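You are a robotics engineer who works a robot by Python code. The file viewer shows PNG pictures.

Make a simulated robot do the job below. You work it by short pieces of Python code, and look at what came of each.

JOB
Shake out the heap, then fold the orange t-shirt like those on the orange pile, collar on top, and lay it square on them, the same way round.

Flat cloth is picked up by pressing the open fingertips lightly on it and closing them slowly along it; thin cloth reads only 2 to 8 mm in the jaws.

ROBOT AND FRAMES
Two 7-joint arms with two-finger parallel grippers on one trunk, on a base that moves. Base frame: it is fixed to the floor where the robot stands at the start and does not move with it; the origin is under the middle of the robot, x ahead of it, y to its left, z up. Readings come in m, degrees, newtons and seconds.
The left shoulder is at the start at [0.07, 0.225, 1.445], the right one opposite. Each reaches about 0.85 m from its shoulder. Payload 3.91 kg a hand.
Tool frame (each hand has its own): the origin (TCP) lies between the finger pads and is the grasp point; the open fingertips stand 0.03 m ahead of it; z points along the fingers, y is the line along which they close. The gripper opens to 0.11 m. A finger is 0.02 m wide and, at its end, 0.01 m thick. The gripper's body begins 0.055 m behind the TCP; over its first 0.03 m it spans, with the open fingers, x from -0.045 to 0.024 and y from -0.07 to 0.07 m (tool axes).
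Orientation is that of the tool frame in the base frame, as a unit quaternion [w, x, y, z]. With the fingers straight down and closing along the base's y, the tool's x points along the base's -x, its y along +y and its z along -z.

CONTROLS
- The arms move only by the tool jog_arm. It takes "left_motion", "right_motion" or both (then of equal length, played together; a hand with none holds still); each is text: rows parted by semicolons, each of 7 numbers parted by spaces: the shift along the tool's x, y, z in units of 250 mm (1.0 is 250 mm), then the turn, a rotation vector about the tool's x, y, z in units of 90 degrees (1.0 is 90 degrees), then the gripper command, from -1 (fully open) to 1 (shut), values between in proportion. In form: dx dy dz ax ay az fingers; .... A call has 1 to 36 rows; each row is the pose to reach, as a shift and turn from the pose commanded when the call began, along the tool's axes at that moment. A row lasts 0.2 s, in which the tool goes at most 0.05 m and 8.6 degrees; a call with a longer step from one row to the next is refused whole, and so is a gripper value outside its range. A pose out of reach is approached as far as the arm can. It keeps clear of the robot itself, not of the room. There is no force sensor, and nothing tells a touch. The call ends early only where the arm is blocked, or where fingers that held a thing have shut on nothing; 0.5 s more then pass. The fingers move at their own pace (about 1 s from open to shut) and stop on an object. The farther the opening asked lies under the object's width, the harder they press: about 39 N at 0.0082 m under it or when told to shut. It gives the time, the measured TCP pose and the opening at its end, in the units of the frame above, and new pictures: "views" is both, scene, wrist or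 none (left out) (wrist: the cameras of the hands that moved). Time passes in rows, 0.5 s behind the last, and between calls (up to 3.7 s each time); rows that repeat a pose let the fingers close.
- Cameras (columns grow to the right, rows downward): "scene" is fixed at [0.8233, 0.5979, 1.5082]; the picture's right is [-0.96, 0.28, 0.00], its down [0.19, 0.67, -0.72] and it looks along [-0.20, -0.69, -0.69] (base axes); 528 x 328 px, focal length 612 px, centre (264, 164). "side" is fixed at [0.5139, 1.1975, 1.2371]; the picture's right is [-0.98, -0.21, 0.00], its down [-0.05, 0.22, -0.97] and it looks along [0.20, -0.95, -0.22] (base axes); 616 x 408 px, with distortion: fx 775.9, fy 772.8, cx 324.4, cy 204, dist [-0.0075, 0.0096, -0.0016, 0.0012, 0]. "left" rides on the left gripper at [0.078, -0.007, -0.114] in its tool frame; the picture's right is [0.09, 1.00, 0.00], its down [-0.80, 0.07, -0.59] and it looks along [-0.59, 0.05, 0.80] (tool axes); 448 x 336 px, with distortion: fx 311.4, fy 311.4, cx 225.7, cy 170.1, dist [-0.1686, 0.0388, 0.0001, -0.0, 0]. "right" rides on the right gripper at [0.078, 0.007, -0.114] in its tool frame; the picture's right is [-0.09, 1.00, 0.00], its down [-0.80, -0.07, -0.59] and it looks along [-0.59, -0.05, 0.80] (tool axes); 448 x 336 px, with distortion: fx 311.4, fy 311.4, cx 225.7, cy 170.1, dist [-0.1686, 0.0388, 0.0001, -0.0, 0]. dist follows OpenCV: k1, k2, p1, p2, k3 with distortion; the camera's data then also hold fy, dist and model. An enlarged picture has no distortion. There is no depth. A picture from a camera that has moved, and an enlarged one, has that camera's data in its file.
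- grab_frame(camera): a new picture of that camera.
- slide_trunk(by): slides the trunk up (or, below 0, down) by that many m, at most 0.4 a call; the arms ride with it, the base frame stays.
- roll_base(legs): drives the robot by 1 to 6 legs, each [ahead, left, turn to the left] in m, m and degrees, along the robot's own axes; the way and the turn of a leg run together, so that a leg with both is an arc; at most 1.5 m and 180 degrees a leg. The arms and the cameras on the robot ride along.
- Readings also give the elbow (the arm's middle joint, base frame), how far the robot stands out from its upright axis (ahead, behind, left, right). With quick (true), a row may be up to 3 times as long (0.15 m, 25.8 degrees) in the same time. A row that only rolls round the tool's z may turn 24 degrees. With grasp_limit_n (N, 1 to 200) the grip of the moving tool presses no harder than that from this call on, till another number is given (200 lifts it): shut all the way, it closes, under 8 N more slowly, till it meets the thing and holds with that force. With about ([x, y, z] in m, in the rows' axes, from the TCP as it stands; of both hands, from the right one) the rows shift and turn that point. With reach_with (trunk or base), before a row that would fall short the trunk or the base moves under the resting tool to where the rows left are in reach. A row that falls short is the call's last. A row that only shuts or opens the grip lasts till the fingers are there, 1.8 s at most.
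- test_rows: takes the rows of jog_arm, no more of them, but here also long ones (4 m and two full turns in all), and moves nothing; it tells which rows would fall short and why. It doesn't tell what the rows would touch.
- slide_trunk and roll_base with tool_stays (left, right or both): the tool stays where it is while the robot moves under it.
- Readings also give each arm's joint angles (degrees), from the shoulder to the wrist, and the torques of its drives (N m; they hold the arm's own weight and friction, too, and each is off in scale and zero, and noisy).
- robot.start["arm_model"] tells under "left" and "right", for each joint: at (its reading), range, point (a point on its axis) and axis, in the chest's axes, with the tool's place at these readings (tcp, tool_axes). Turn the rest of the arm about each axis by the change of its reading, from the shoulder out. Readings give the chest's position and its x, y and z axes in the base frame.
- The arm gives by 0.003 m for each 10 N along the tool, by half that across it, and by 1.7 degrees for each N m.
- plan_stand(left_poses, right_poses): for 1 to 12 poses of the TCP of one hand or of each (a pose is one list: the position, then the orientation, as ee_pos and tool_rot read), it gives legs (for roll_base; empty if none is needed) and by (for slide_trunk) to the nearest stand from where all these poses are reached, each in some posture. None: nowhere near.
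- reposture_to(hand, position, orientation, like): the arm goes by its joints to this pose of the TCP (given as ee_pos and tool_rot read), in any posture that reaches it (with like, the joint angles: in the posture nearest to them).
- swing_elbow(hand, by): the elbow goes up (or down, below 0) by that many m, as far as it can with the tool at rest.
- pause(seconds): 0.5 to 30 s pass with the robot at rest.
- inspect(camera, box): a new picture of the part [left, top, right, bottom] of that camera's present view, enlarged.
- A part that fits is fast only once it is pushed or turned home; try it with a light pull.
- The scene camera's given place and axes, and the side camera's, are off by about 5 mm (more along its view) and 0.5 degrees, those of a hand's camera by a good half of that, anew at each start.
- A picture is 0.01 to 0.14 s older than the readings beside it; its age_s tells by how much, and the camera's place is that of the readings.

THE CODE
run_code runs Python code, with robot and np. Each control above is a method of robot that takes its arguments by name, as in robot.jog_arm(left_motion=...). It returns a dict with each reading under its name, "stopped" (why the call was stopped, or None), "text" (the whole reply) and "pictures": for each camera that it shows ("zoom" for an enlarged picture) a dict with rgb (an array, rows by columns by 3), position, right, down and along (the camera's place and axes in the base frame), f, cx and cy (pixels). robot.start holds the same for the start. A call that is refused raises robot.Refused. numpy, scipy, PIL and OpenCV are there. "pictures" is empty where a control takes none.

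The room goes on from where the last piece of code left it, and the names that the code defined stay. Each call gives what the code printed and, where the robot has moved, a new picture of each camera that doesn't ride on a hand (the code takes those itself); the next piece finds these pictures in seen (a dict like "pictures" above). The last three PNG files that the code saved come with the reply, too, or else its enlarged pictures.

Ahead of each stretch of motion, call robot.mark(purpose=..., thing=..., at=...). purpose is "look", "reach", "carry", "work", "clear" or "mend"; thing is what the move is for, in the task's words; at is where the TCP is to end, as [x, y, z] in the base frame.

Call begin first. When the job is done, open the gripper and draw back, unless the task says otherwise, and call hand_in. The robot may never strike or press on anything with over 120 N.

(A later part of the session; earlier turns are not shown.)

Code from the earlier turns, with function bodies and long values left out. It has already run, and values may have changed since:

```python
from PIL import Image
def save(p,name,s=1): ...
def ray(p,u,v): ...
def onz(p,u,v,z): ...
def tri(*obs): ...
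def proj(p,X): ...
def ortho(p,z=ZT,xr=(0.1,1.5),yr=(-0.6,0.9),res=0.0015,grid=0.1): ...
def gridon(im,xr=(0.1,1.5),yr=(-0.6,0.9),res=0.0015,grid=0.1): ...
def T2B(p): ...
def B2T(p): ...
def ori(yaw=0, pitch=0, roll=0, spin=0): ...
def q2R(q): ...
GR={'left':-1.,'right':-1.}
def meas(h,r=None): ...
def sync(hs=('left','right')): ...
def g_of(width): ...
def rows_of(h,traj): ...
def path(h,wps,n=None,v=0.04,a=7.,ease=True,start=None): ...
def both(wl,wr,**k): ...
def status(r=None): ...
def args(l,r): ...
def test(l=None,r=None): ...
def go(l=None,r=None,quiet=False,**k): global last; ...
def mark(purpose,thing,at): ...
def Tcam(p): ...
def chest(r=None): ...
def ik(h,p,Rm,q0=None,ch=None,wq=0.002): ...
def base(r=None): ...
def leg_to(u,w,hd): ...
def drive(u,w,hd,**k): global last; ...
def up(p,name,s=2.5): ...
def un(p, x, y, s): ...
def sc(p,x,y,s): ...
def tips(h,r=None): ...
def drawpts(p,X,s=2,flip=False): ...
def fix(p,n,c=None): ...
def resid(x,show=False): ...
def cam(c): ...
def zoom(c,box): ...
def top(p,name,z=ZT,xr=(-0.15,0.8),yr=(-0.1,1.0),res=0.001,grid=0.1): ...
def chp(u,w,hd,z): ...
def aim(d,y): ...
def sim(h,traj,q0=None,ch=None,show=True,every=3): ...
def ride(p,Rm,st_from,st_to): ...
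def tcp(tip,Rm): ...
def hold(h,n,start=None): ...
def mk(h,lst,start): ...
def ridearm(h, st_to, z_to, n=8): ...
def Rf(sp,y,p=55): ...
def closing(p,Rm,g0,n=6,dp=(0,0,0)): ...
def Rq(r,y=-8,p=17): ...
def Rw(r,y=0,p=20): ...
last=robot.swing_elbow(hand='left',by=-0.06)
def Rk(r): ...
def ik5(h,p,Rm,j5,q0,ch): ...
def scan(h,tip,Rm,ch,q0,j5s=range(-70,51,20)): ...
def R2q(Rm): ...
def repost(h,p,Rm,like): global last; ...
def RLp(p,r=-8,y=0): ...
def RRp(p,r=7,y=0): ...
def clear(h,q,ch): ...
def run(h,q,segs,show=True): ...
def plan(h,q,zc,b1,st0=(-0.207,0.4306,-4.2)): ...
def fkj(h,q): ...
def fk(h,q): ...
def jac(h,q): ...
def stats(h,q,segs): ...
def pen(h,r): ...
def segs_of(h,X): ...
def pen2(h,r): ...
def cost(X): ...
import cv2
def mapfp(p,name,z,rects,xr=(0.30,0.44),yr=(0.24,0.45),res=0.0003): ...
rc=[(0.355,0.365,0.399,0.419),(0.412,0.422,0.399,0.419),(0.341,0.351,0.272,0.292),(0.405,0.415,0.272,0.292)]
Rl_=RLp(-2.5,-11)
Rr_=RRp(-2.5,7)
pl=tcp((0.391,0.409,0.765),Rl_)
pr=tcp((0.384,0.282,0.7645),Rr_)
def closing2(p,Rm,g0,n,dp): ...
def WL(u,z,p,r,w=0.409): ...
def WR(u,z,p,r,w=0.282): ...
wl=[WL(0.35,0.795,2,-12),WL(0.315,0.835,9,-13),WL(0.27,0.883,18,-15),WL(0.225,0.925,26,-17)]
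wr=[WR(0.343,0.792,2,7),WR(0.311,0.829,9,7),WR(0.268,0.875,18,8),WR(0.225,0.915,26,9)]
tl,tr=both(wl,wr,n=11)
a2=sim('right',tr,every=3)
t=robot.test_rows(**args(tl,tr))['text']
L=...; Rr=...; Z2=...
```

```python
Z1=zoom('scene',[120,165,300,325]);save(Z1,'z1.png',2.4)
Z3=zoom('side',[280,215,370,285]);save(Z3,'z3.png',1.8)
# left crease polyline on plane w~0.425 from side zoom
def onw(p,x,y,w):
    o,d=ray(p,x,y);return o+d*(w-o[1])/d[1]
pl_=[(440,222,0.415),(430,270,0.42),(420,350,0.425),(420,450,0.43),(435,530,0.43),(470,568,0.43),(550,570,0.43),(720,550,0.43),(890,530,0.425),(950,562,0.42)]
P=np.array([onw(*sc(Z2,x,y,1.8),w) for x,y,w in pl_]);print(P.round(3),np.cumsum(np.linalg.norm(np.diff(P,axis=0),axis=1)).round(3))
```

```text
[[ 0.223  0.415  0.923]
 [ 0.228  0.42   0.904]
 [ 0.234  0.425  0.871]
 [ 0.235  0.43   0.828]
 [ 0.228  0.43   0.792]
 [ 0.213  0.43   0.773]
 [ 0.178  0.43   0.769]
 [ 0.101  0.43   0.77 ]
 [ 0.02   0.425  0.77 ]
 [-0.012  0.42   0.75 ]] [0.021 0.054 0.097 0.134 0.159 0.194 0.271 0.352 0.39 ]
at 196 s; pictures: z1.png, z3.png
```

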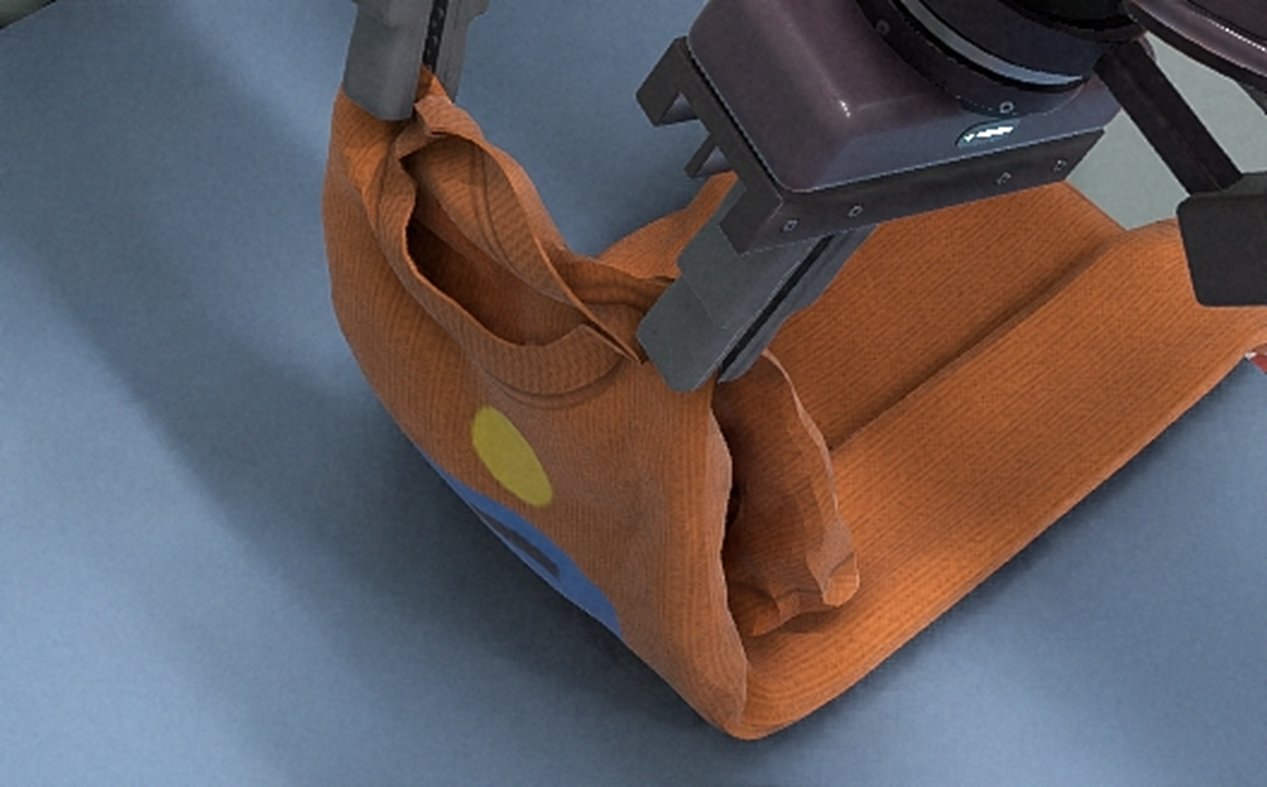

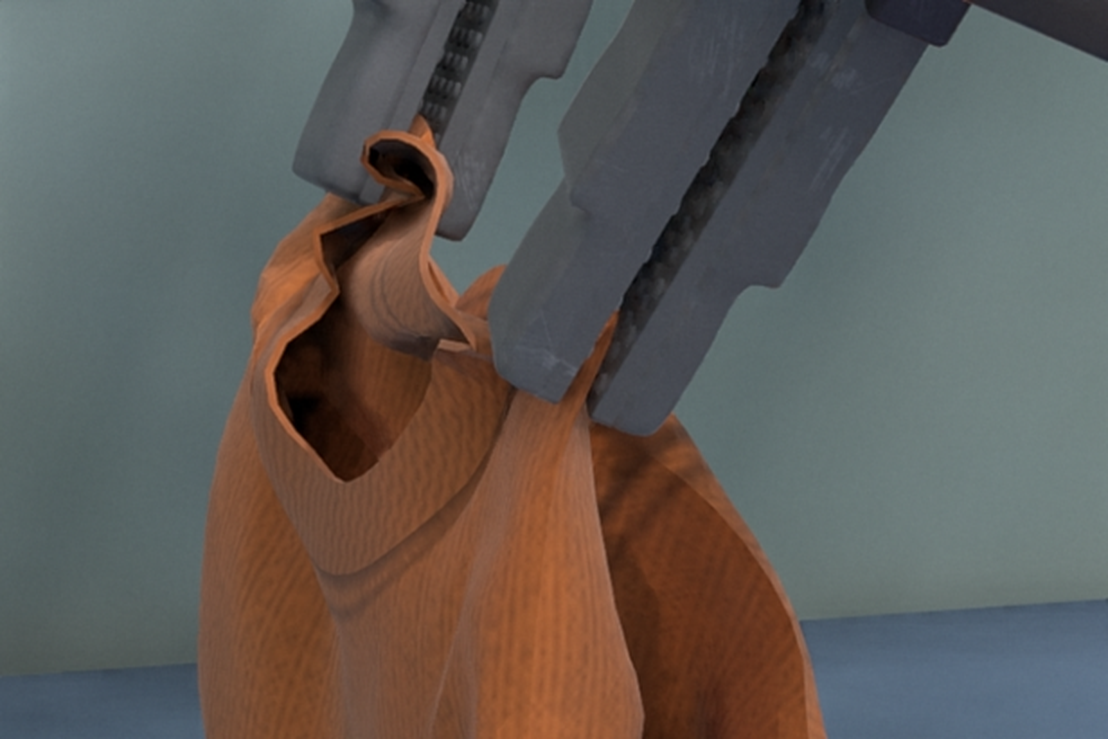

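```python
def downs():
    wl=[WL(0.165,0.958,34,-18),WL(0.085,0.92,45,-18),WL(0.03,0.865,52,-18),WL(-0.008,0.805,56,-18)]
    wr=[WR(0.168,0.949,34,9),WR(0.092,0.914,45,9),WR(0.04,0.862,52,9),WR(0.002,0.805,56,9)]
    return both(wl,wr,n=14)
st0=(*base()[0],base()[1]);zc=chest()[0][2]
for b1 in ((-0.49,0.445,-3.7),(-0.48,0.46,-3.7),(-0.49,0.455,-7)):
    print(b1);tl,tr=downs();n=8;chs=[chp(*(np.array(st0)+(np.array(b1)-st0)*(k+1)/n),zc) for k in range(n)]
    for h,t_ in(('left',tl),('right',tr)): run(h,np.array(last[h+'_joint angles']),[('base',hold(h,n),chs),('down',t_,chs[-1])])
```

```text
(-0.49, 0.445, -3.7)
left base q [ 59.   6. -54.  40. -47. -32.  -1.] elbow w 0.66 0.79 J2min 6 J5 -56 -47 J6min -61 err 0.0 col/chest 0.23 0.121
left down q [  35.   25. -105.   83.   41.  -40.  -20.] elbow w 0.68 0.8 J2min 9 J5 -48 41 J6min -48 err 0.0 col/chest 0.17 0.146
right base q [ 41.  -1.  -5.  50. -24. -63. -66.] elbow w 0.2 0.22 J2min -3 J5 -36 -24 J6min -77 err 0.0 col/chest 0.12 0.103
right down q [-16.  16. -22.  93.   5. -17. -72.] elbow w 0.14 0.21 J2min -1 J5 -28 5 J6min -67 err 0.0 col/chest 0.164 0.116
(-0.48, 0.46, -3.7)
left base q [ 58.   5. -54.  43. -47. -34.   1.] elbow w 0.67 0.79 J2min 5 J5 -56 -47 J6min -61 err 0.0 col/chest 0.229 0.12
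left down q [  37.   22. -110.   83.   43.  -44.  -17.] elbow w 0.69 0.8 J2min 8 J5 -47 43 J6min -50 err 0.0 col/chest 0.164 0.139
right base q [ 38.  -0.  -3.  55. -26. -64. -66.] elbow w 0.21 0.23 J2min -3 J5 -37 -26 J6min -77 err 0.0 col/chest 0.118 0.104
right down q [-19.  14. -17.  94.   1. -16. -75.] elbow w 0.16 0.22 J2min 0 J5 -30 1 J6min -68 err 0.0 col/chest 0.165 0.117
(-0.49, 0.455, -7)
left base q [ 57.  10. -53.  46. -48. -34.   2.] elbow w 0.67 0.79 J2min 10 J5 -56 -48 J6min -61 err 0.0 col/chest 0.229 0.12
left down q [  35.   26. -106.   84.   44.  -42.  -19.] elbow w 0.69 0.8 J2min 13 J5 -48 44 J6min -50 err 0.0 col/chest 0.167 0.148
right base q [ 44.  -3.  -7.  45. -23. -61. -67.] elbow w 0.21 0.22 J2min -3 J5 -36 -23 J6min -77 err 0.0 col/chest 0.119 0.103
right down q [-13.  15. -23.  91.   2. -17. -73.] elbow w 0.16 0.21 J2min -3 J5 -28 2 J6min -66 err 0.0 col/chest 0.165 0.11
at 196 s; pictures: none, as the robot has not moved
```

```python
mark('work','t-shirt: fold the collar half over the hem half',tcp((0.002,0.282,0.805),RRp(56,9)))
drive(-0.48,0.455,-4.2,tool_stays='both')
print(last['text'][:300])
Z2=zoom('side',[200,190,520,400]);save(Z2,'z2.png',1.8)
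tl,tr=downs();a1=sim('left',tl);a2=sim('right',tr)
print(robot.test_rows(**args(tl,tr))['text'])
for h in('left','right'): print(h,tips(h).mean(0).round(4))
```

```text
left tcp [0.2082 0.4168 0.9509] z [ 0.42 -0.29 -0.86] y [0.9  0.   0.44] w 0.0035 elbow [-0.139  0.681  1.182] q [56.4, 7.7, -53.1, 48.4, -47.5, -35.9, 1.9]
right tcp [0.2077 0.2764 0.9413] z [ 0.43  0.16 -0.89] y [-0.9   0.   -0.44] w 0.0039 elbow [-0.231  0.215  1.11 ] q [37.0, 0.0, -4.5, 57.1, -28.2, -65.0, -63.2]
base [-0.4807  0.4575] -4.0 chest z 1.3379 t 203.6 stopped None
time_s: 203.6
left_ee_pos: [0.7248, 0.1283, 0.9509]
left_tool_rot: [0.242, 0.546, 0.794, 0.111]
left_width: 0.0035
left_joint angles: [56.4, 7.7, -53.1, 48.4, -47.5, -35.9, 1.9]
left_joint torques: [20.82, -3.59, 6.99, 6.17, 0.76, 0.1, -0.25]
left_elbow: [0.298, 0.222, 1.182]
right_ee_pos: [0.7834, 
left 2 [ 49.  18. -54.  74. -46. -44.   9.] elbow [-0.16  0.73  1.16] wrist [0.06 0.48 1.13] err 0.0
left 5 [ 42.  28. -67.  93. -23. -49.   4.] elbow [-0.2   0.79  1.14] wrist [-0.03  0.48  1.09] err 0.0
left 8 [ 41.  32. -89.  97.  12. -50.  -9.] elbow [-0.21  0.8   1.14] wrist [-0.11  0.48  1.03] err 0.0
left 11 [  39.   26. -105.   89.   37.  -45.  -18.] elbow [-0.22  0.78  1.12] wrist [-0.16  0.48  0.95] err 0.0
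left 13 [  36.   23. -108.   83.   44.  -42.  -19.] elbow [-0.23  0.76  1.11] wrist [-0.18  0.48  0.92] err 0.0
right 2 [ 24.   1.  -4.  79. -31. -67. -60.] elbow [-0.28  0.21  1.07] wrist [0.06 0.25 1.13] err 0.0
right 5 [  6.   9. -10.  97. -24. -56. -60.] elbow [-0.38  0.18  1.04] wrist [-0.03  0.25  1.09] err 0.0
right 8 [ -8.  16. -16. 102.  -8. -40. -66.] elbow [-0.45  0.15  1.05] wrist [-0.1   0.25  1.03] err 0.0
right 11 [-16.  17. -20.  98.   1. -23. -71.] elbow [-0.49  0.15  1.05] wrist [-0.16  0.25  0.96] err 0.0
right 13 [-17.  17. -21.  94.   4. -16. -72.] elbow [-0.5   0.15  1.06] wrist [-0.18  0.25  0.93] err 0.0
every row is in reach
left [0.2209 0.408  0.9252]
right [0.2206 0.2811 0.9147]
at 204 s; pictures: scene, side, z2.png
```

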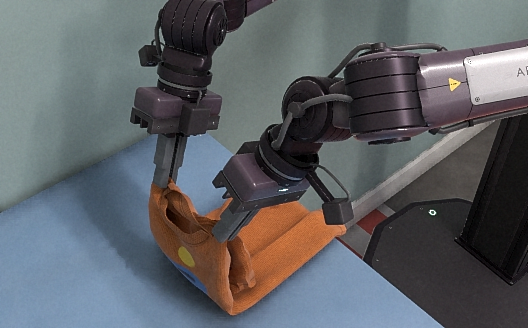

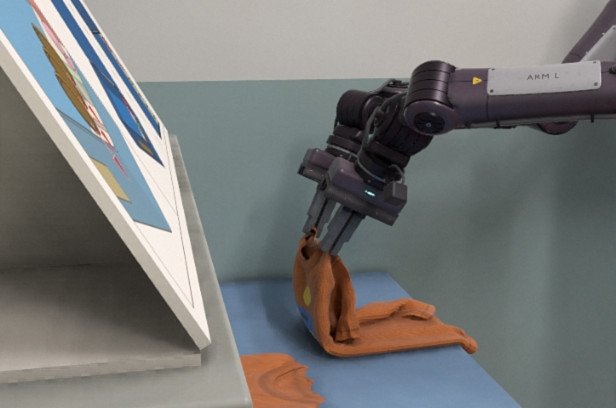

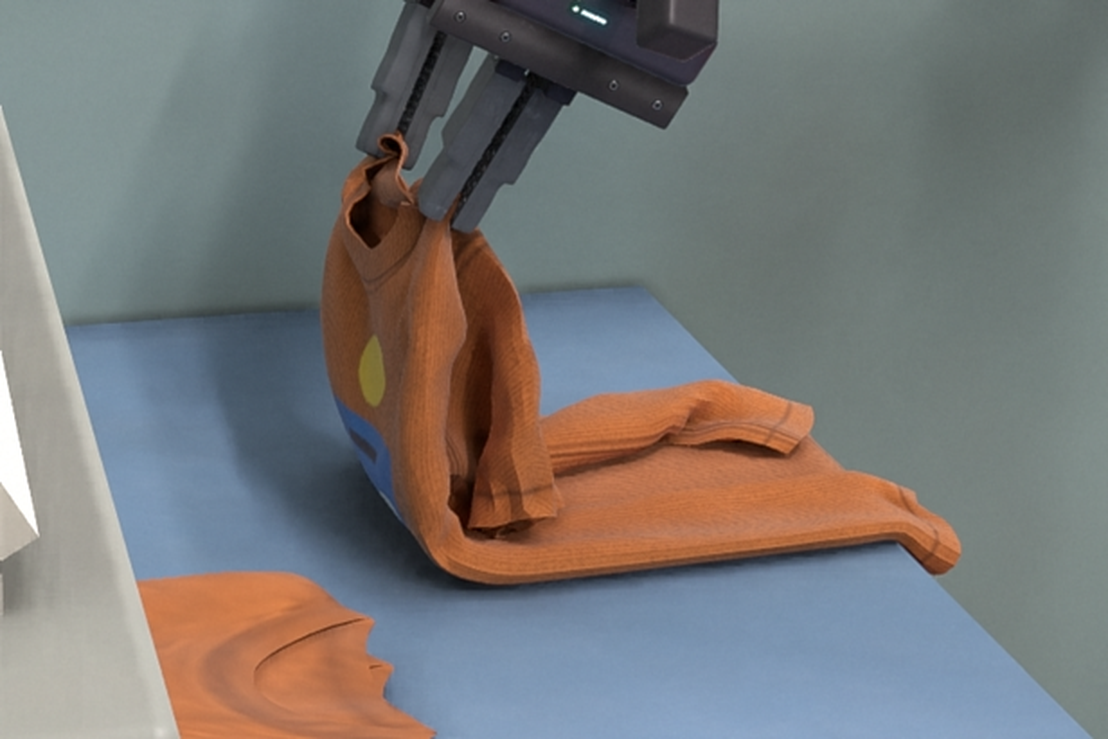

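```python
wl=[WL(0.165,0.958,34,-18),WL(0.088,0.922,45,-18),WL(0.035,0.868,52,-18),WL(0.005,0.82,55,-18)]
wr=[WR(0.168,0.949,34,9),WR(0.095,0.916,45,9),WR(0.044,0.865,52,9),WR(0.014,0.82,55,9)]
tl,tr=both(wl,wr,n=14)
go(tl,tr)
Z2=zoom('side',[300,240,540,390]);save(Z2,'z2.png',1.8)
Z1=zoom('scene',[170,160,390,320]);save(Z1,'z1.png',2)
Rr=cam('right');save(Rr,'r.png',2);L=cam('left')
```

```text
left tcp [-0.0187  0.4187  0.8365] z [ 0.78 -0.31 -0.55] y [0.58 0.   0.82] w 0.0035 elbow [-0.223  0.775  1.113] q [37.4, 25.4, -105.3, 86.8, 39.1, -43.5, -18.7]
right tcp [-0.0108  0.2772  0.8374] z [ 0.81  0.15 -0.57] y [-0.57 -0.   -0.82] w 0.0039 elbow [-0.496  0.149  1.056] q [-16.2, 17.2, -20.2, 96.6, 2.5, -20.8, -71.4]
base [-0.4806  0.4575] -4.0 chest z 1.3381 t 207.4 stopped None
at 209 s; pictures: scene, side, z2.png, z1.png, r.png
```

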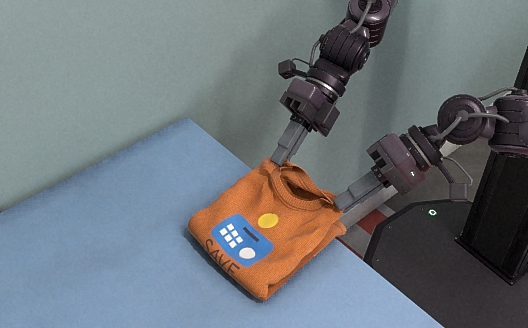

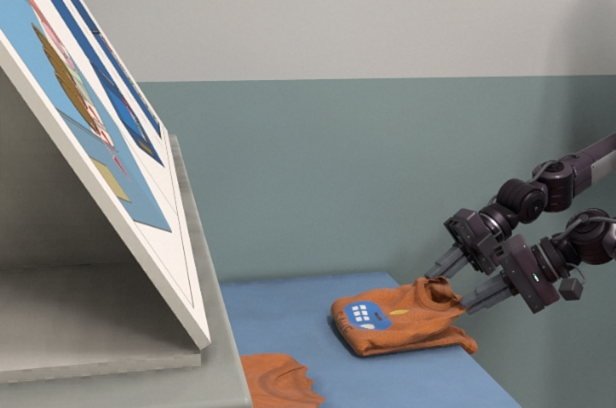

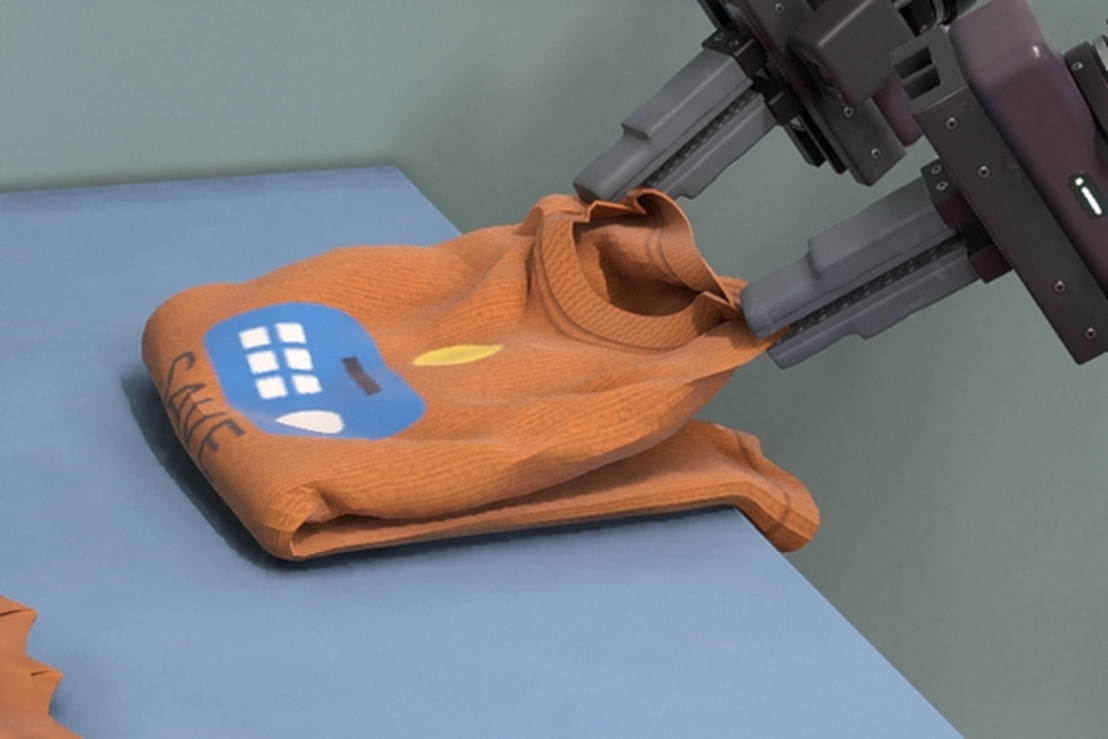

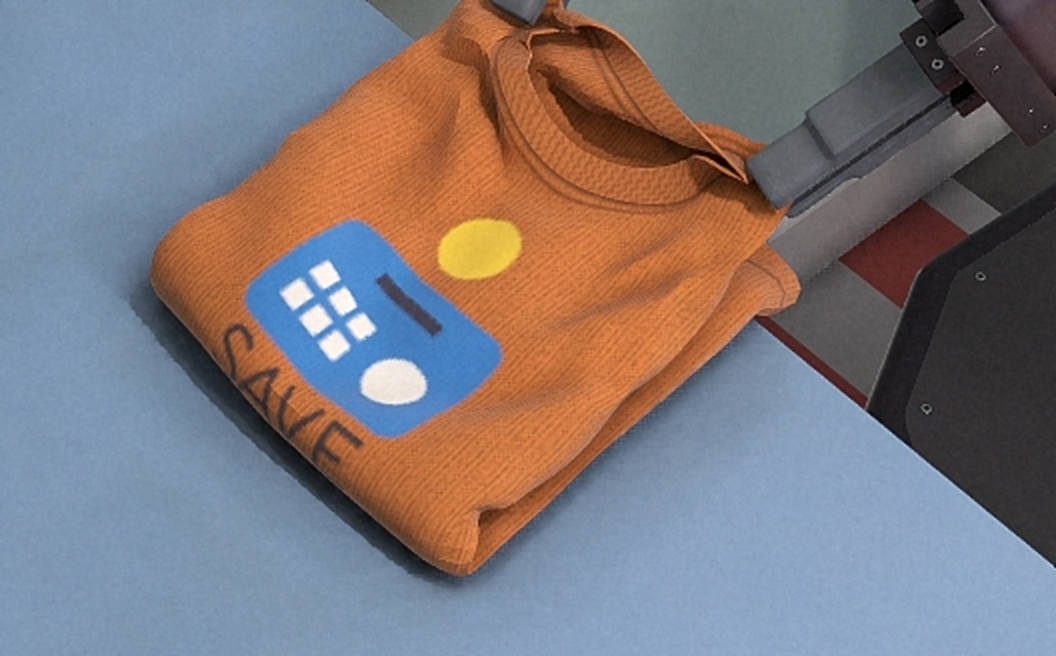

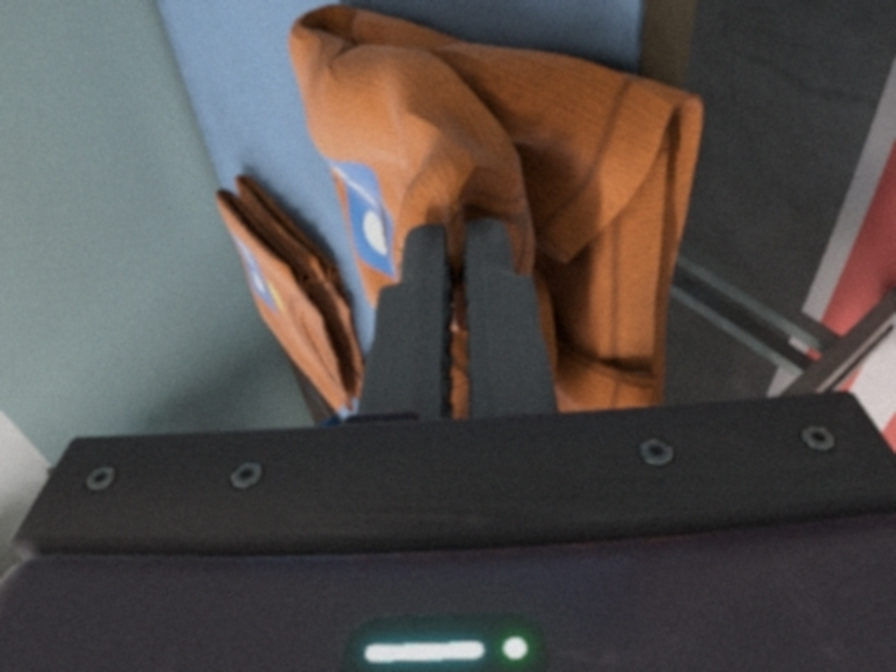

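```python
S=cam('scene');top(S,'t.png',z=0.783,xr=(-0.08,0.24),yr=(0.20,0.48),res=0.0004,grid=0.05)
print('fold left',tri(sc(Z1,455,572,2),sc(Z2,280,550,1.8)),'fold right',tri(sc(Z1,151,272,2),sc(Z2,143,345,1.8)))
print('E of SAVE',tri(sc(Z1,362,440,2),sc(Z2,245,435,1.8)))
print('coin',tri(sc(Z1,480,248,2),sc(Z2,457,355,1.8)))
print('white',tri(sc(Z1,393,382,2),sc(Z2,312,421,1.8)))
print('sq',tri(sc(Z1,296,295,2),sc(Z2,254,337,1.8)))
print('hem left',tri(sc(Z1,798,300,2),sc(Z2,818,530,1.8)))
print('collar L',tri(sc(Z1,745,180,2),sc(Z2,735,310,1.8)))
save(L,'l.png',2)
```

```text
fold left (array([0.1747, 0.4309, 0.7668]), [0.0001, 0.0001]) fold right (array([0.1787, 0.2588, 0.7751]), [0.0012, 0.0012])
E of SAVE (array([0.172 , 0.3776, 0.7854]), [0.0005, 0.0005])
coin (array([0.0869, 0.3443, 0.7945]), [0.0004, 0.0004])
white (array([0.1452, 0.3633, 0.7823]), [0.0001, 0.0001])
sq (array([0.1537, 0.3187, 0.7973]), [0.0001, 0.0001])
hem left (array([-0.0173,  0.4163,  0.7484]), [0.0014, 0.0014])
collar L (array([0.0093, 0.4035, 0.8254]), [0.0001, 0.0001])
at 209 s; pictures: t.png, l.png
```

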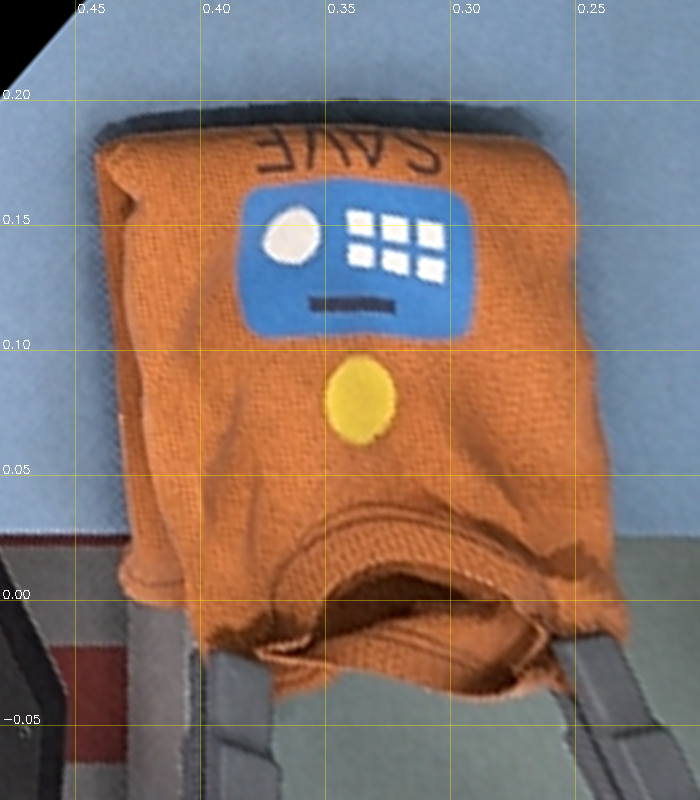

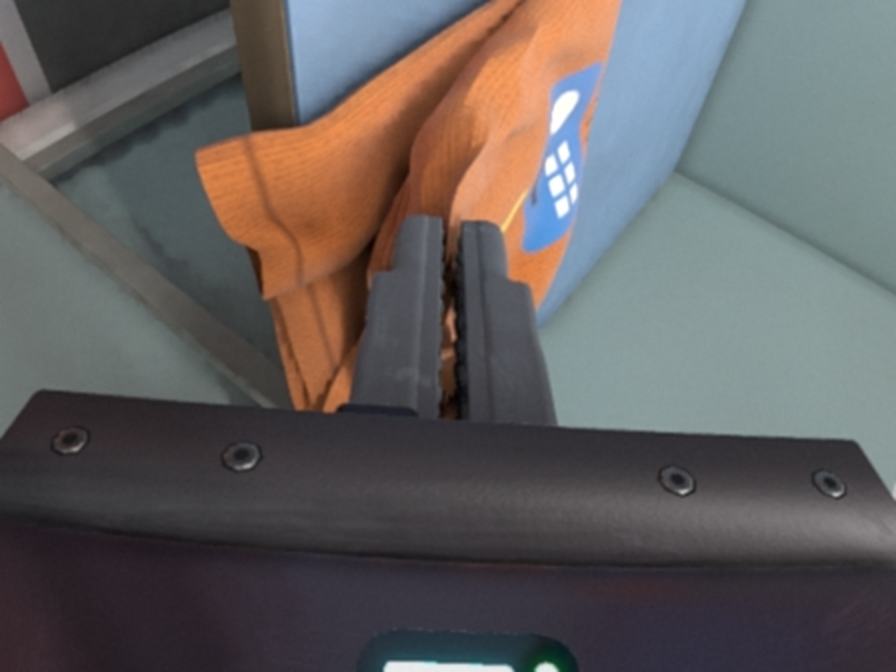

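```python
def LF(Rm,tip_low,wd):
    # TCP for a given position of the lower finger's pad at its tip, opening wd
    y=Rm[:,1]*np.sign(Rm[2,1]);return np.array(tip_low)+y*wd/2-0.03*Rm[:,2]
def seq(h,pg,r1,r2):
    Rf,w,u=(RLp,0.409,-0.012) if h=='left' else (RRp,0.282,-0.004)
    Ra=Rf(57,r1);Rb=Rf(pg,r2);Rm_=Rf((57+pg)/2,(r1+r2)/2)
    A=path(h,[(tcp((u,w,0.795),Ra),Ra,None)],n=3)
    B=path(h,[(LF(Ra,(u,w,0.794),0.025),Ra,g_of(0.025)),(LF(Rm_,(-0.06,w,0.80),0.06),Rm_,g_of(0.06)),(LF(Rb,(-0.06,w,0.73),0.09),Rb,g_of(0.09)),(LF(Rb,(0.004,w,0.73),0.09),Rb,None),(LF(Rb,(0.002,w,0.768),0.005),Rb,None)],start=A[-1])
    return A+B
c=chest()
for pg in (68,75,82):
  for h,r1,r2 in (('left',-18,-18),('left',-18,-24),('right',9,9),('right',9,4),('right',9,14)):
    run(h,np.array(last[h+'_joint angles']),[(f'{pg} {r2}',seq(h,pg,r1,r2),c)])
```

```text
left 68 -18 q [  30.   12. -114.   60.   57.  -32.  -19.] elbow w 0.71 0.77 J2min 12 J5 41 64 J6min -43 err 0.0 col/chest 0.103 0.149
left 68 -24 q [  32.   15. -115.   61.   54.  -26.  -16.] elbow w 0.72 0.77 J2min 15 J5 41 60 J6min -42 err 0.0 col/chest 0.111 0.151
right 68 9 q [-15.  13. -23.  78.   9.   7. -75.] elbow w 0.14 0.17 J2min 13 J5 3 11 J6min -18 err 0.0 col/chest 0.147 0.183
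right 68 4 q [-15.  10. -24.  78.  15.   6. -77.] elbow w 0.15 0.19 J2min 10 J5 3 16 J6min -18 err 0.0 col/chest 0.124 0.17
right 68 14 q [-14.  16. -23.  77.   3.   9. -73.] elbow w 0.13 0.15 J2min 16 J5 2 6 J6min -18 err 0.0 col/chest 0.164 0.184
left 75 -18 q [  27.    7. -116.   48.   64.  -28.  -19.] elbow w 0.68 0.77 J2min 7 J5 41 71 J6min -42 err 0.0 col/chest 0.088 0.136
left 75 -24 q [  28.   10. -117.   50.   62.  -22.  -17.] elbow w 0.7 0.77 J2min 10 J5 41 68 J6min -42 err 0.0 col/chest 0.097 0.15
right 75 9 q [-13.  12. -23.  72.  11.  19. -76.] elbow w 0.14 0.18 J2min 12 J5 3 13 J6min -18 err 0.0 col/chest 0.139 0.178
right 75 4 q [-14.   9. -24.  72.  16.  18. -77.] elbow w 0.15 0.19 J2min 8 J5 3 18 J6min -18 err 0.0 col/chest 0.116 0.164
right 75 14 q [-12.  15. -23.  71.   6.  20. -74.] elbow w 0.14 0.16 J2min 15 J5 3 8 J6min -18 err 0.0 col/chest 0.16 0.184
left 82 -18 q [  22.   -1. -117.   30.   69.  -23.  -16.] elbow w 0.64 0.77 J2min -1 J5 41 76 J6min -42 err 0.0 col/chest 0.074 0.108
left 82 -24 q [  24.    3. -117.   34.   68.  -17.  -15.] elbow w 0.66 0.77 J2min 3 J5 41 75 J6min -42 err 0.0 col/chest 0.082 0.123
right 82 9 q [-11.  10. -23.  64.  13.  30. -76.] elbow w 0.15 0.19 J2min 10 J5 3 15 J6min -18 err 0.0 col/chest 0.132 0.171
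right 82 4 q [-12.   6. -23.  64.  18.  29. -77.] elbow w 0.15 0.2 J2min 6 J5 3 20 J6min -18 err 0.0 col/chest 0.11 0.157
right 82 14 q [-10.  13. -24.  64.   8.  31. -76.] elbow w 0.14 0.17 J2min 13 J5 3 10 J6min -18 err 0.0 col/chest 0.155 0.184
at 209 s; pictures: none, as the robot has not moved
```

```python
T={}
for h,r1,r2 in(('left',-18,-19),('right',9,8)):
    Rf,w,u=(RLp,0.410,-0.012) if h=='left' else (RRp,0.281,-0.005)
    Ra=Rf(58,r1);Rm_=Rf(66,r2)
    A=path(h,[(tcp((u,w,0.796),Ra),Ra,None)],n=3)
    A2=[(LF(Ra,(u,w,0.795),0.008),Ra,g_of(0.016)),(LF(Ra,(u,w,0.794),0.02),Ra,g_of(0.028)),(LF(Ra,(u,w,0.793),0.028),Ra,g_of(0.03))]
    B=path(h,[(LF(Rf(61,r1),(u-0.03,w,0.792),0.045),Rf(61,r1),g_of(0.045)),(LF(Rm_,(-0.07,w,0.785),0.065),Rm_,g_of(0.065))],start=A2[-1],n=5)
    T[h]=(A,A2+B);run(h,np.array(last[h+'_joint angles']),[('rel',A+A2+B,chest())])
t=robot.test_rows(**args(T['left'][0]+T['left'][1],T['right'][0]+T['right'][1]))['text'];print(t)
if 'every row' in t:
    mark('work','t-shirt: lay the shoulders on the hem and let go',T['right'][1][-1][0])
    go(T['left'][0]+T['left'][1],T['right'][0]+T['right'][1])
    Z2=zoom('side',[300,240,540,390]);save(Z2,'z2.png',1.8)
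    Z1=zoom('scene',[170,160,390,320]);save(Z1,'z1.png',2)
    Rr=cam('right');L=cam('left')
    Image.fromarray(np.hstack([L['rgb'],Rr['rgb']])).resize((1568,588),Image.LANCZOS).save('lr.png')
```

```text
left rel q [  31.   19. -117.   80.   67.  -38.  -32.] elbow w 0.74 0.77 J2min 19 J5 41 67 J6min -42 err 0.0 col/chest 0.092 0.151
right rel q [-28.  18. -22.  97.  12.   0. -76.] elbow w 0.15 0.15 J2min 17 J5 3 12 J6min -18 err 0.0 col/chest 0.141 0.184
every row is in reach
left tcp [-0.0829  0.4203  0.8261] z [ 0.86 -0.33 -0.38] y [0.41 0.   0.91] w 0.0651 elbow [-0.249  0.744  1.086] q [31.0, 18.8, -117.6, 79.6, 67.7, -37.7, -32.3]
right tcp [-0.0839  0.2769  0.8272] z [ 0.91  0.14 -0.4 ] y [-0.4  -0.   -0.91] w 0.0653 elbow [-0.555  0.148  1.078] q [-28.5, 18.5, -22.6, 97.2, 12.7, 0.8, -76.1]
base [-0.4806  0.4575] -4.0 chest z 1.3387 t 211.7 stopped None
at 212 s; pictures: scene, side, z2.png, z1.png, lr.png
```

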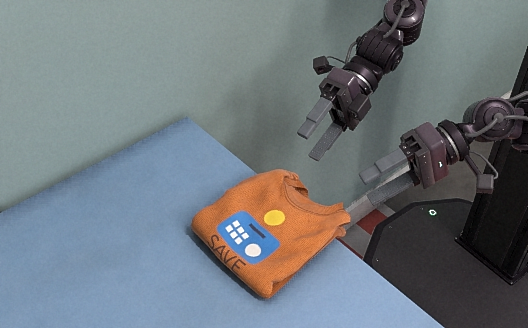

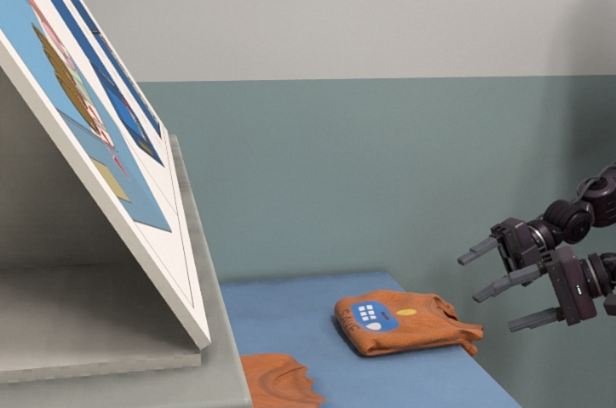

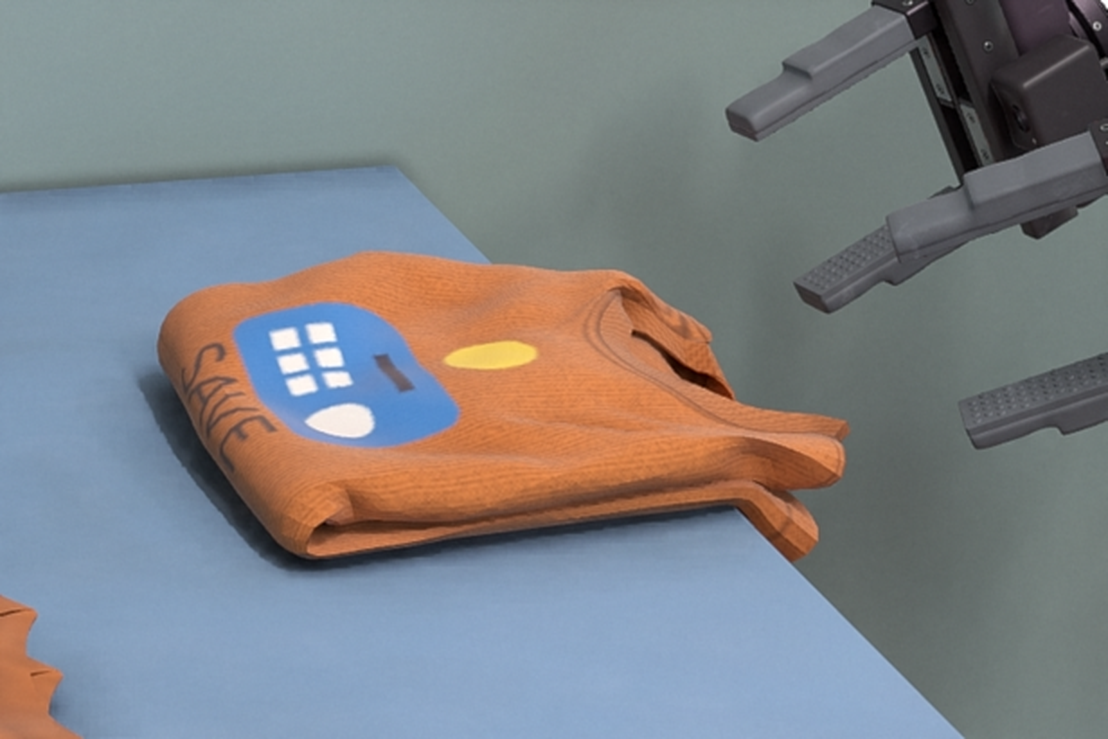

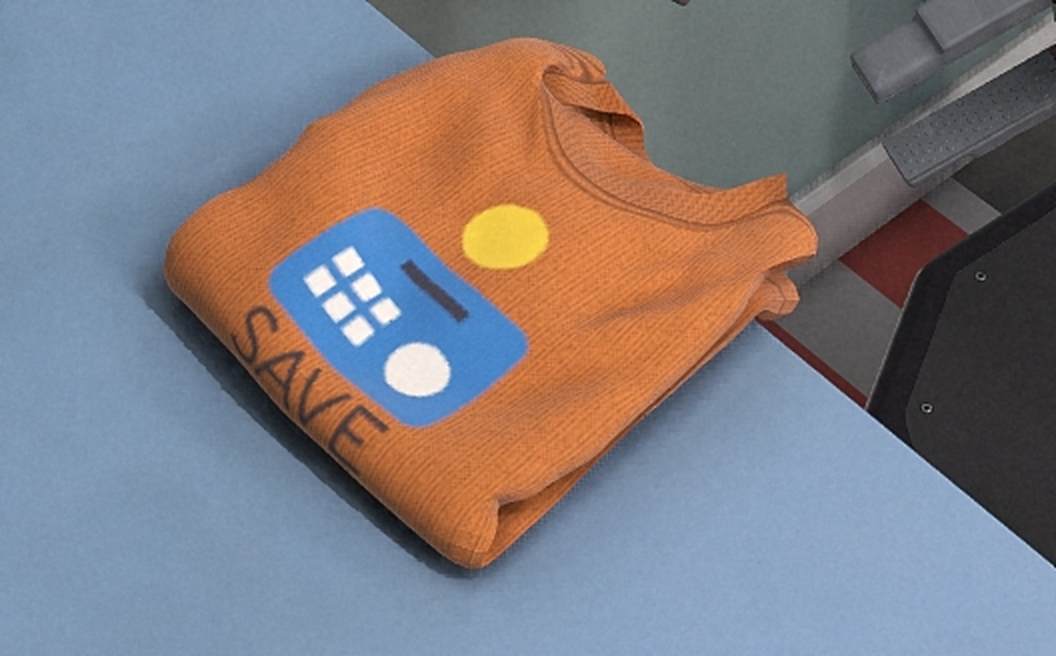

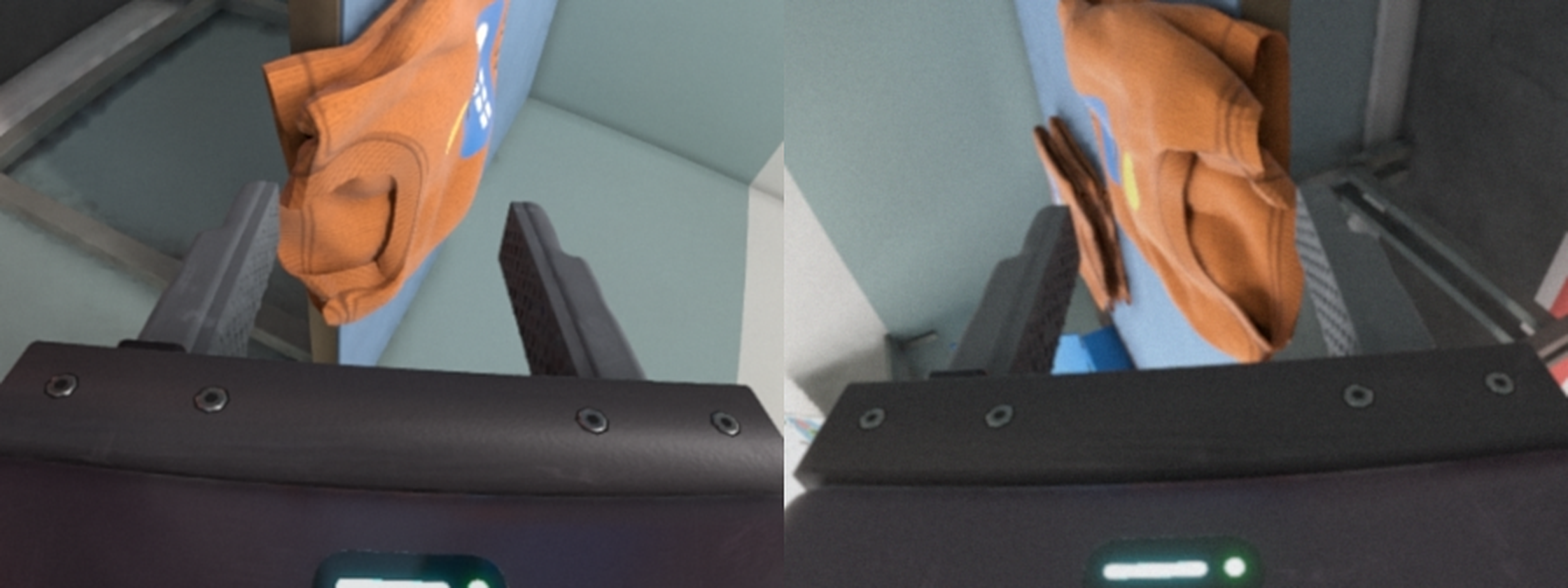

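```python
def Lp(x,y): return sc(L,x,y,1.75)
def Rp(x,y): return sc(Rr,x-784,y,1.75)
print('collar L',tri(sc(Z1,786,175,2),sc(Z2,847,422,1.8)))
print('shoulder L',tri(sc(Z1,816,240,2),sc(Z2,843,465,1.8),Lp(308,108)))
print('hem L',tri(sc(Z1,798,300,2),sc(Z2,817,535,1.8),Lp(264,68)))
print('shoulder R',tri(sc(Z1,605,72,2),sc(Z2,710,338,1.8),Rp(1258,125)),tri(sc(Z1,605,72,2),Lp(328,310)))
print('collar R',tri(sc(Z1,643,125,2),Rp(1295,195)),tri(sc(Z1,643,125,2),Lp(300,272)))
print('hem R',onz(*Rp(1283,35),0.762).round(3),onz(*Rp(1283,35),0.755).round(3))
print('fold left',tri(sc(Z1,475,567,2),sc(Z2,300,552,1.8)),'fold right',tri(sc(Z1,164,265,2),sc(Z2,158,348,1.8)))
print('coin',tri(sc(Z1,505,236,2),sc(Z2,491,355,1.8)),'sq',tri(sc(Z1,320,280,2),sc(Z2,284,338,1.8)),'white',tri(sc(Z1,418,370,2),sc(Z2,341,421,1.8)))
ZR=zoom('right',[120,0,320,150]);save(ZR,'zr.png',2)
ZL=zoom('left',[120,0,320,200]);save(ZL,'zl.png',2)
S=cam('scene');top(S,'t.png',z=0.783,xr=(-0.08,0.24),yr=(0.20,0.48),res=0.0004,grid=0.05);
```

```text
collar L (array([-0.0433,  0.3812,  0.772 ]), [0.0004, 0.0004])
shoulder L (array([-0.0274,  0.4134,  0.7701]), [0.0019, 0.0006, 0.0021])
hem L (array([-0.0177,  0.4163,  0.746 ]), [0.0012, 0.0013, 0.0018])
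shoulder R (array([-0.0304,  0.2811,  0.7675]), [0.0076, 0.0028, 0.0093]) (array([-0.0266,  0.2943,  0.7746]), [0.0001, 0.0001])
collar R (array([-0.03  ,  0.3099,  0.7535]), [0.0034, 0.0034]) (array([-0.0272,  0.3171,  0.76  ]), [0.0003, 0.0003])
hem R [-0.028  0.242  0.762] [-0.018  0.246  0.755]
fold left (array([0.1686, 0.4341, 0.7669]), [0.0004, 0.0004]) fold right (array([0.1725, 0.258 , 0.7733]), [0.0016, 0.0016])
coin (array([0.0752, 0.3456, 0.7938]), [0.0, 0.0]) sq (array([0.1423, 0.318 , 0.7958]), [0.0004, 0.0004]) white (array([0.1351, 0.3651, 0.7822]), [0.0002, 0.0002])
at 212 s; pictures: zr.png, zl.png, t.png
```

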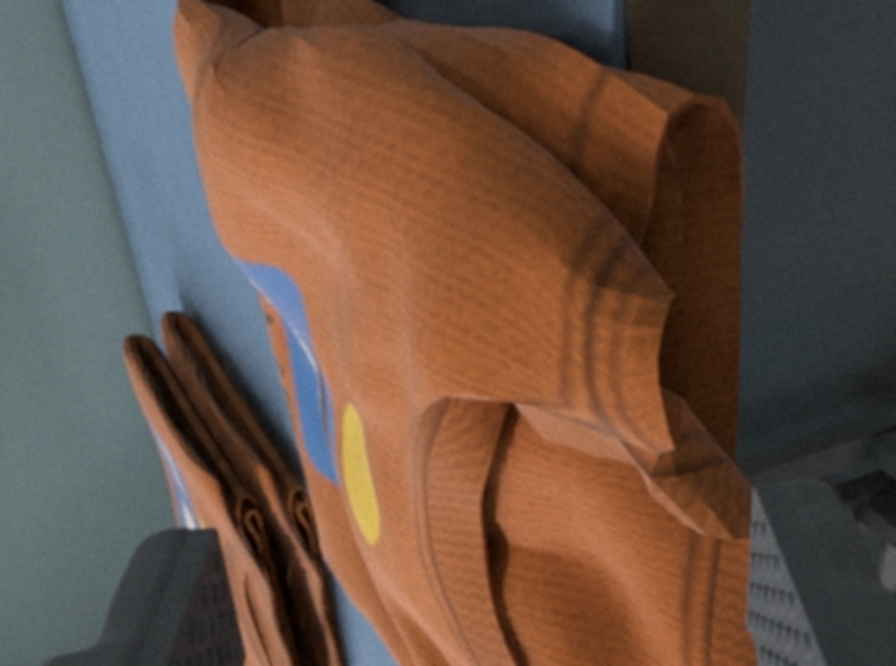

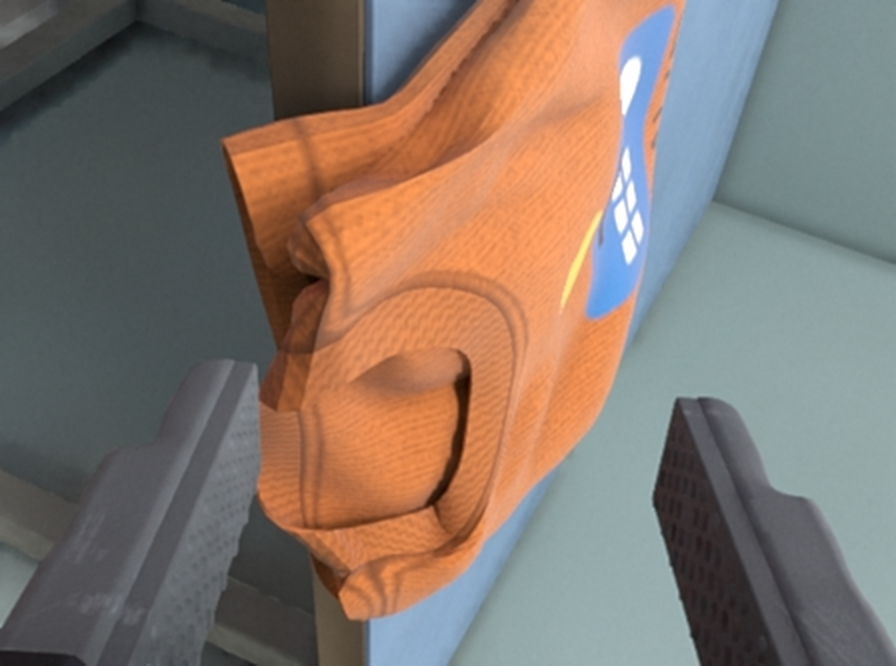

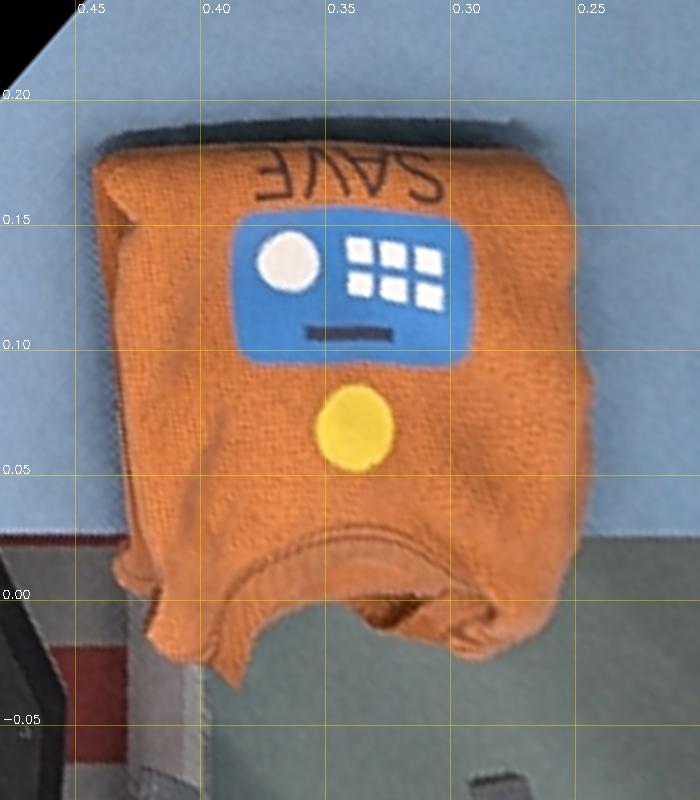

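```python
print('edge L',[onz(*sc(ZL,x,y,2),0.762).round(4) for x,y in((363,20),(364,90),(366,650))],'edge R',onz(*sc(ZR,625,30,2),0.762).round(4))
RgL=RLp(75,-19);RgR=RRp(75,8)
wl=[(LF(RLp(71,-19),(-0.068,0.418,0.748),0.08),RLp(71,-19),g_of(0.08)),(LF(RgL,(-0.045,0.413,0.731),0.085),RgL,g_of(0.085)),(LF(RgL,(0.002,0.399,0.729),0.085),RgL,None)]
wr=[(LF(RRp(71,8),(-0.068,0.279,0.748),0.08),RRp(71,8),g_of(0.08)),(LF(RgR,(-0.045,0.28,0.731),0.085),RgR,g_of(0.085)),(LF(RgR,(0.003,0.286,0.729),0.085),RgR,None)]
tl,tr=both(wl,wr,n=9)
a1=sim('left',tl);a2=sim('right',tr)
t=robot.test_rows(**args(tl,tr))['text'];print(t)
if 'every row' in t and min(x[1][1] for x in a2)>0.125 and max(x[0][4] for x in a1)<80:
    mark('reach','near corners of the folded t-shirt',tr[-1][0])
    go(tl,tr)
    Z2=zoom('side',[380,270,540,400]);save(Z2,'z2.png',1.8)
    Rr=cam('right');L=cam('left')
    Image.fromarray(np.hstack([L['rgb'],Rr['rgb']])).resize((1568,588),Image.LANCZOS).save('lr.png')
    print(tips('left').round(3),tips('right').round(3))
```

```text
edge L [array([0.0057, 0.4363, 0.762 ]), array([0.006 , 0.4227, 0.762 ]), array([0.0064, 0.1986, 0.762 ])] edge R [-0.0012  0.2392  0.762 ]
left 2 [  27.   14. -119.   66.   70.  -32.  -28.] elbow [-0.27  0.72  1.07] wrist [-0.25  0.49  0.85] err 0.0
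left 5 [  26.    8. -117.   50.   66.  -28.  -21.] elbow [-0.27  0.69  1.07] wrist [-0.22  0.48  0.82] err 0.0
left 8 [  27.    5. -115.   45.   61.  -27.  -17.] elbow [-0.27  0.67  1.07] wrist [-0.19  0.47  0.82] err 0.0
right 2 [-25.  16. -23.  86.  14.  12. -76.] elbow [-0.54  0.16  1.07] wrist [-0.26  0.25  0.86] err 0.0
right 5 [-17.  12. -24.  74.  13.  19. -76.] elbow [-0.5   0.18  1.05] wrist [-0.23  0.25  0.83] err 0.0
right 8 [-11.  10. -24.  70.  12.  18. -76.] elbow [-0.47  0.18  1.04] wrist [-0.2   0.26  0.83] err 0.0
every row is in reach
left tcp [-0.0151  0.4093  0.7777] z [ 0.91 -0.33 -0.24] y [ 0.26 -0.    0.97] w 0.086 elbow [-0.266  0.678  1.068] q [27.3, 5.8, -115.2, 46.5, 62.3, -27.0, -18.3]
right tcp [-0.0149  0.2814  0.7778] z [ 0.96  0.14 -0.26] y [-0.26 -0.01 -0.97] w 0.0856 elbow [-0.474  0.181  1.045] q [-11.9, 10.9, -24.4, 70.9, 12.8, 18.0, -75.8]
base [-0.4807  0.4575] -4.0 chest z 1.3382 t 214.4 stopped None
[[-0.002  0.39   0.73 ]
 [ 0.004  0.409  0.728]
 [-0.004  0.39   0.72 ]
 [ 0.002  0.409  0.718]
 [ 0.02   0.39   0.813]
 [ 0.027  0.409  0.811]
 [ 0.023  0.39   0.822]
 [ 0.029  0.409  0.821]] [[ 0.023  0.296  0.812]
 [ 0.026  0.276  0.811]
 [ 0.026  0.296  0.821]
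 [ 0.029  0.276  0.821]
 [ 0.001  0.295  0.729]
 [ 0.004  0.275  0.728]
 [-0.001  0.295  0.719]
 [ 0.002  0.275  0.719]]
at 214 s; pictures: scene, side, z2.png, lr.png
```

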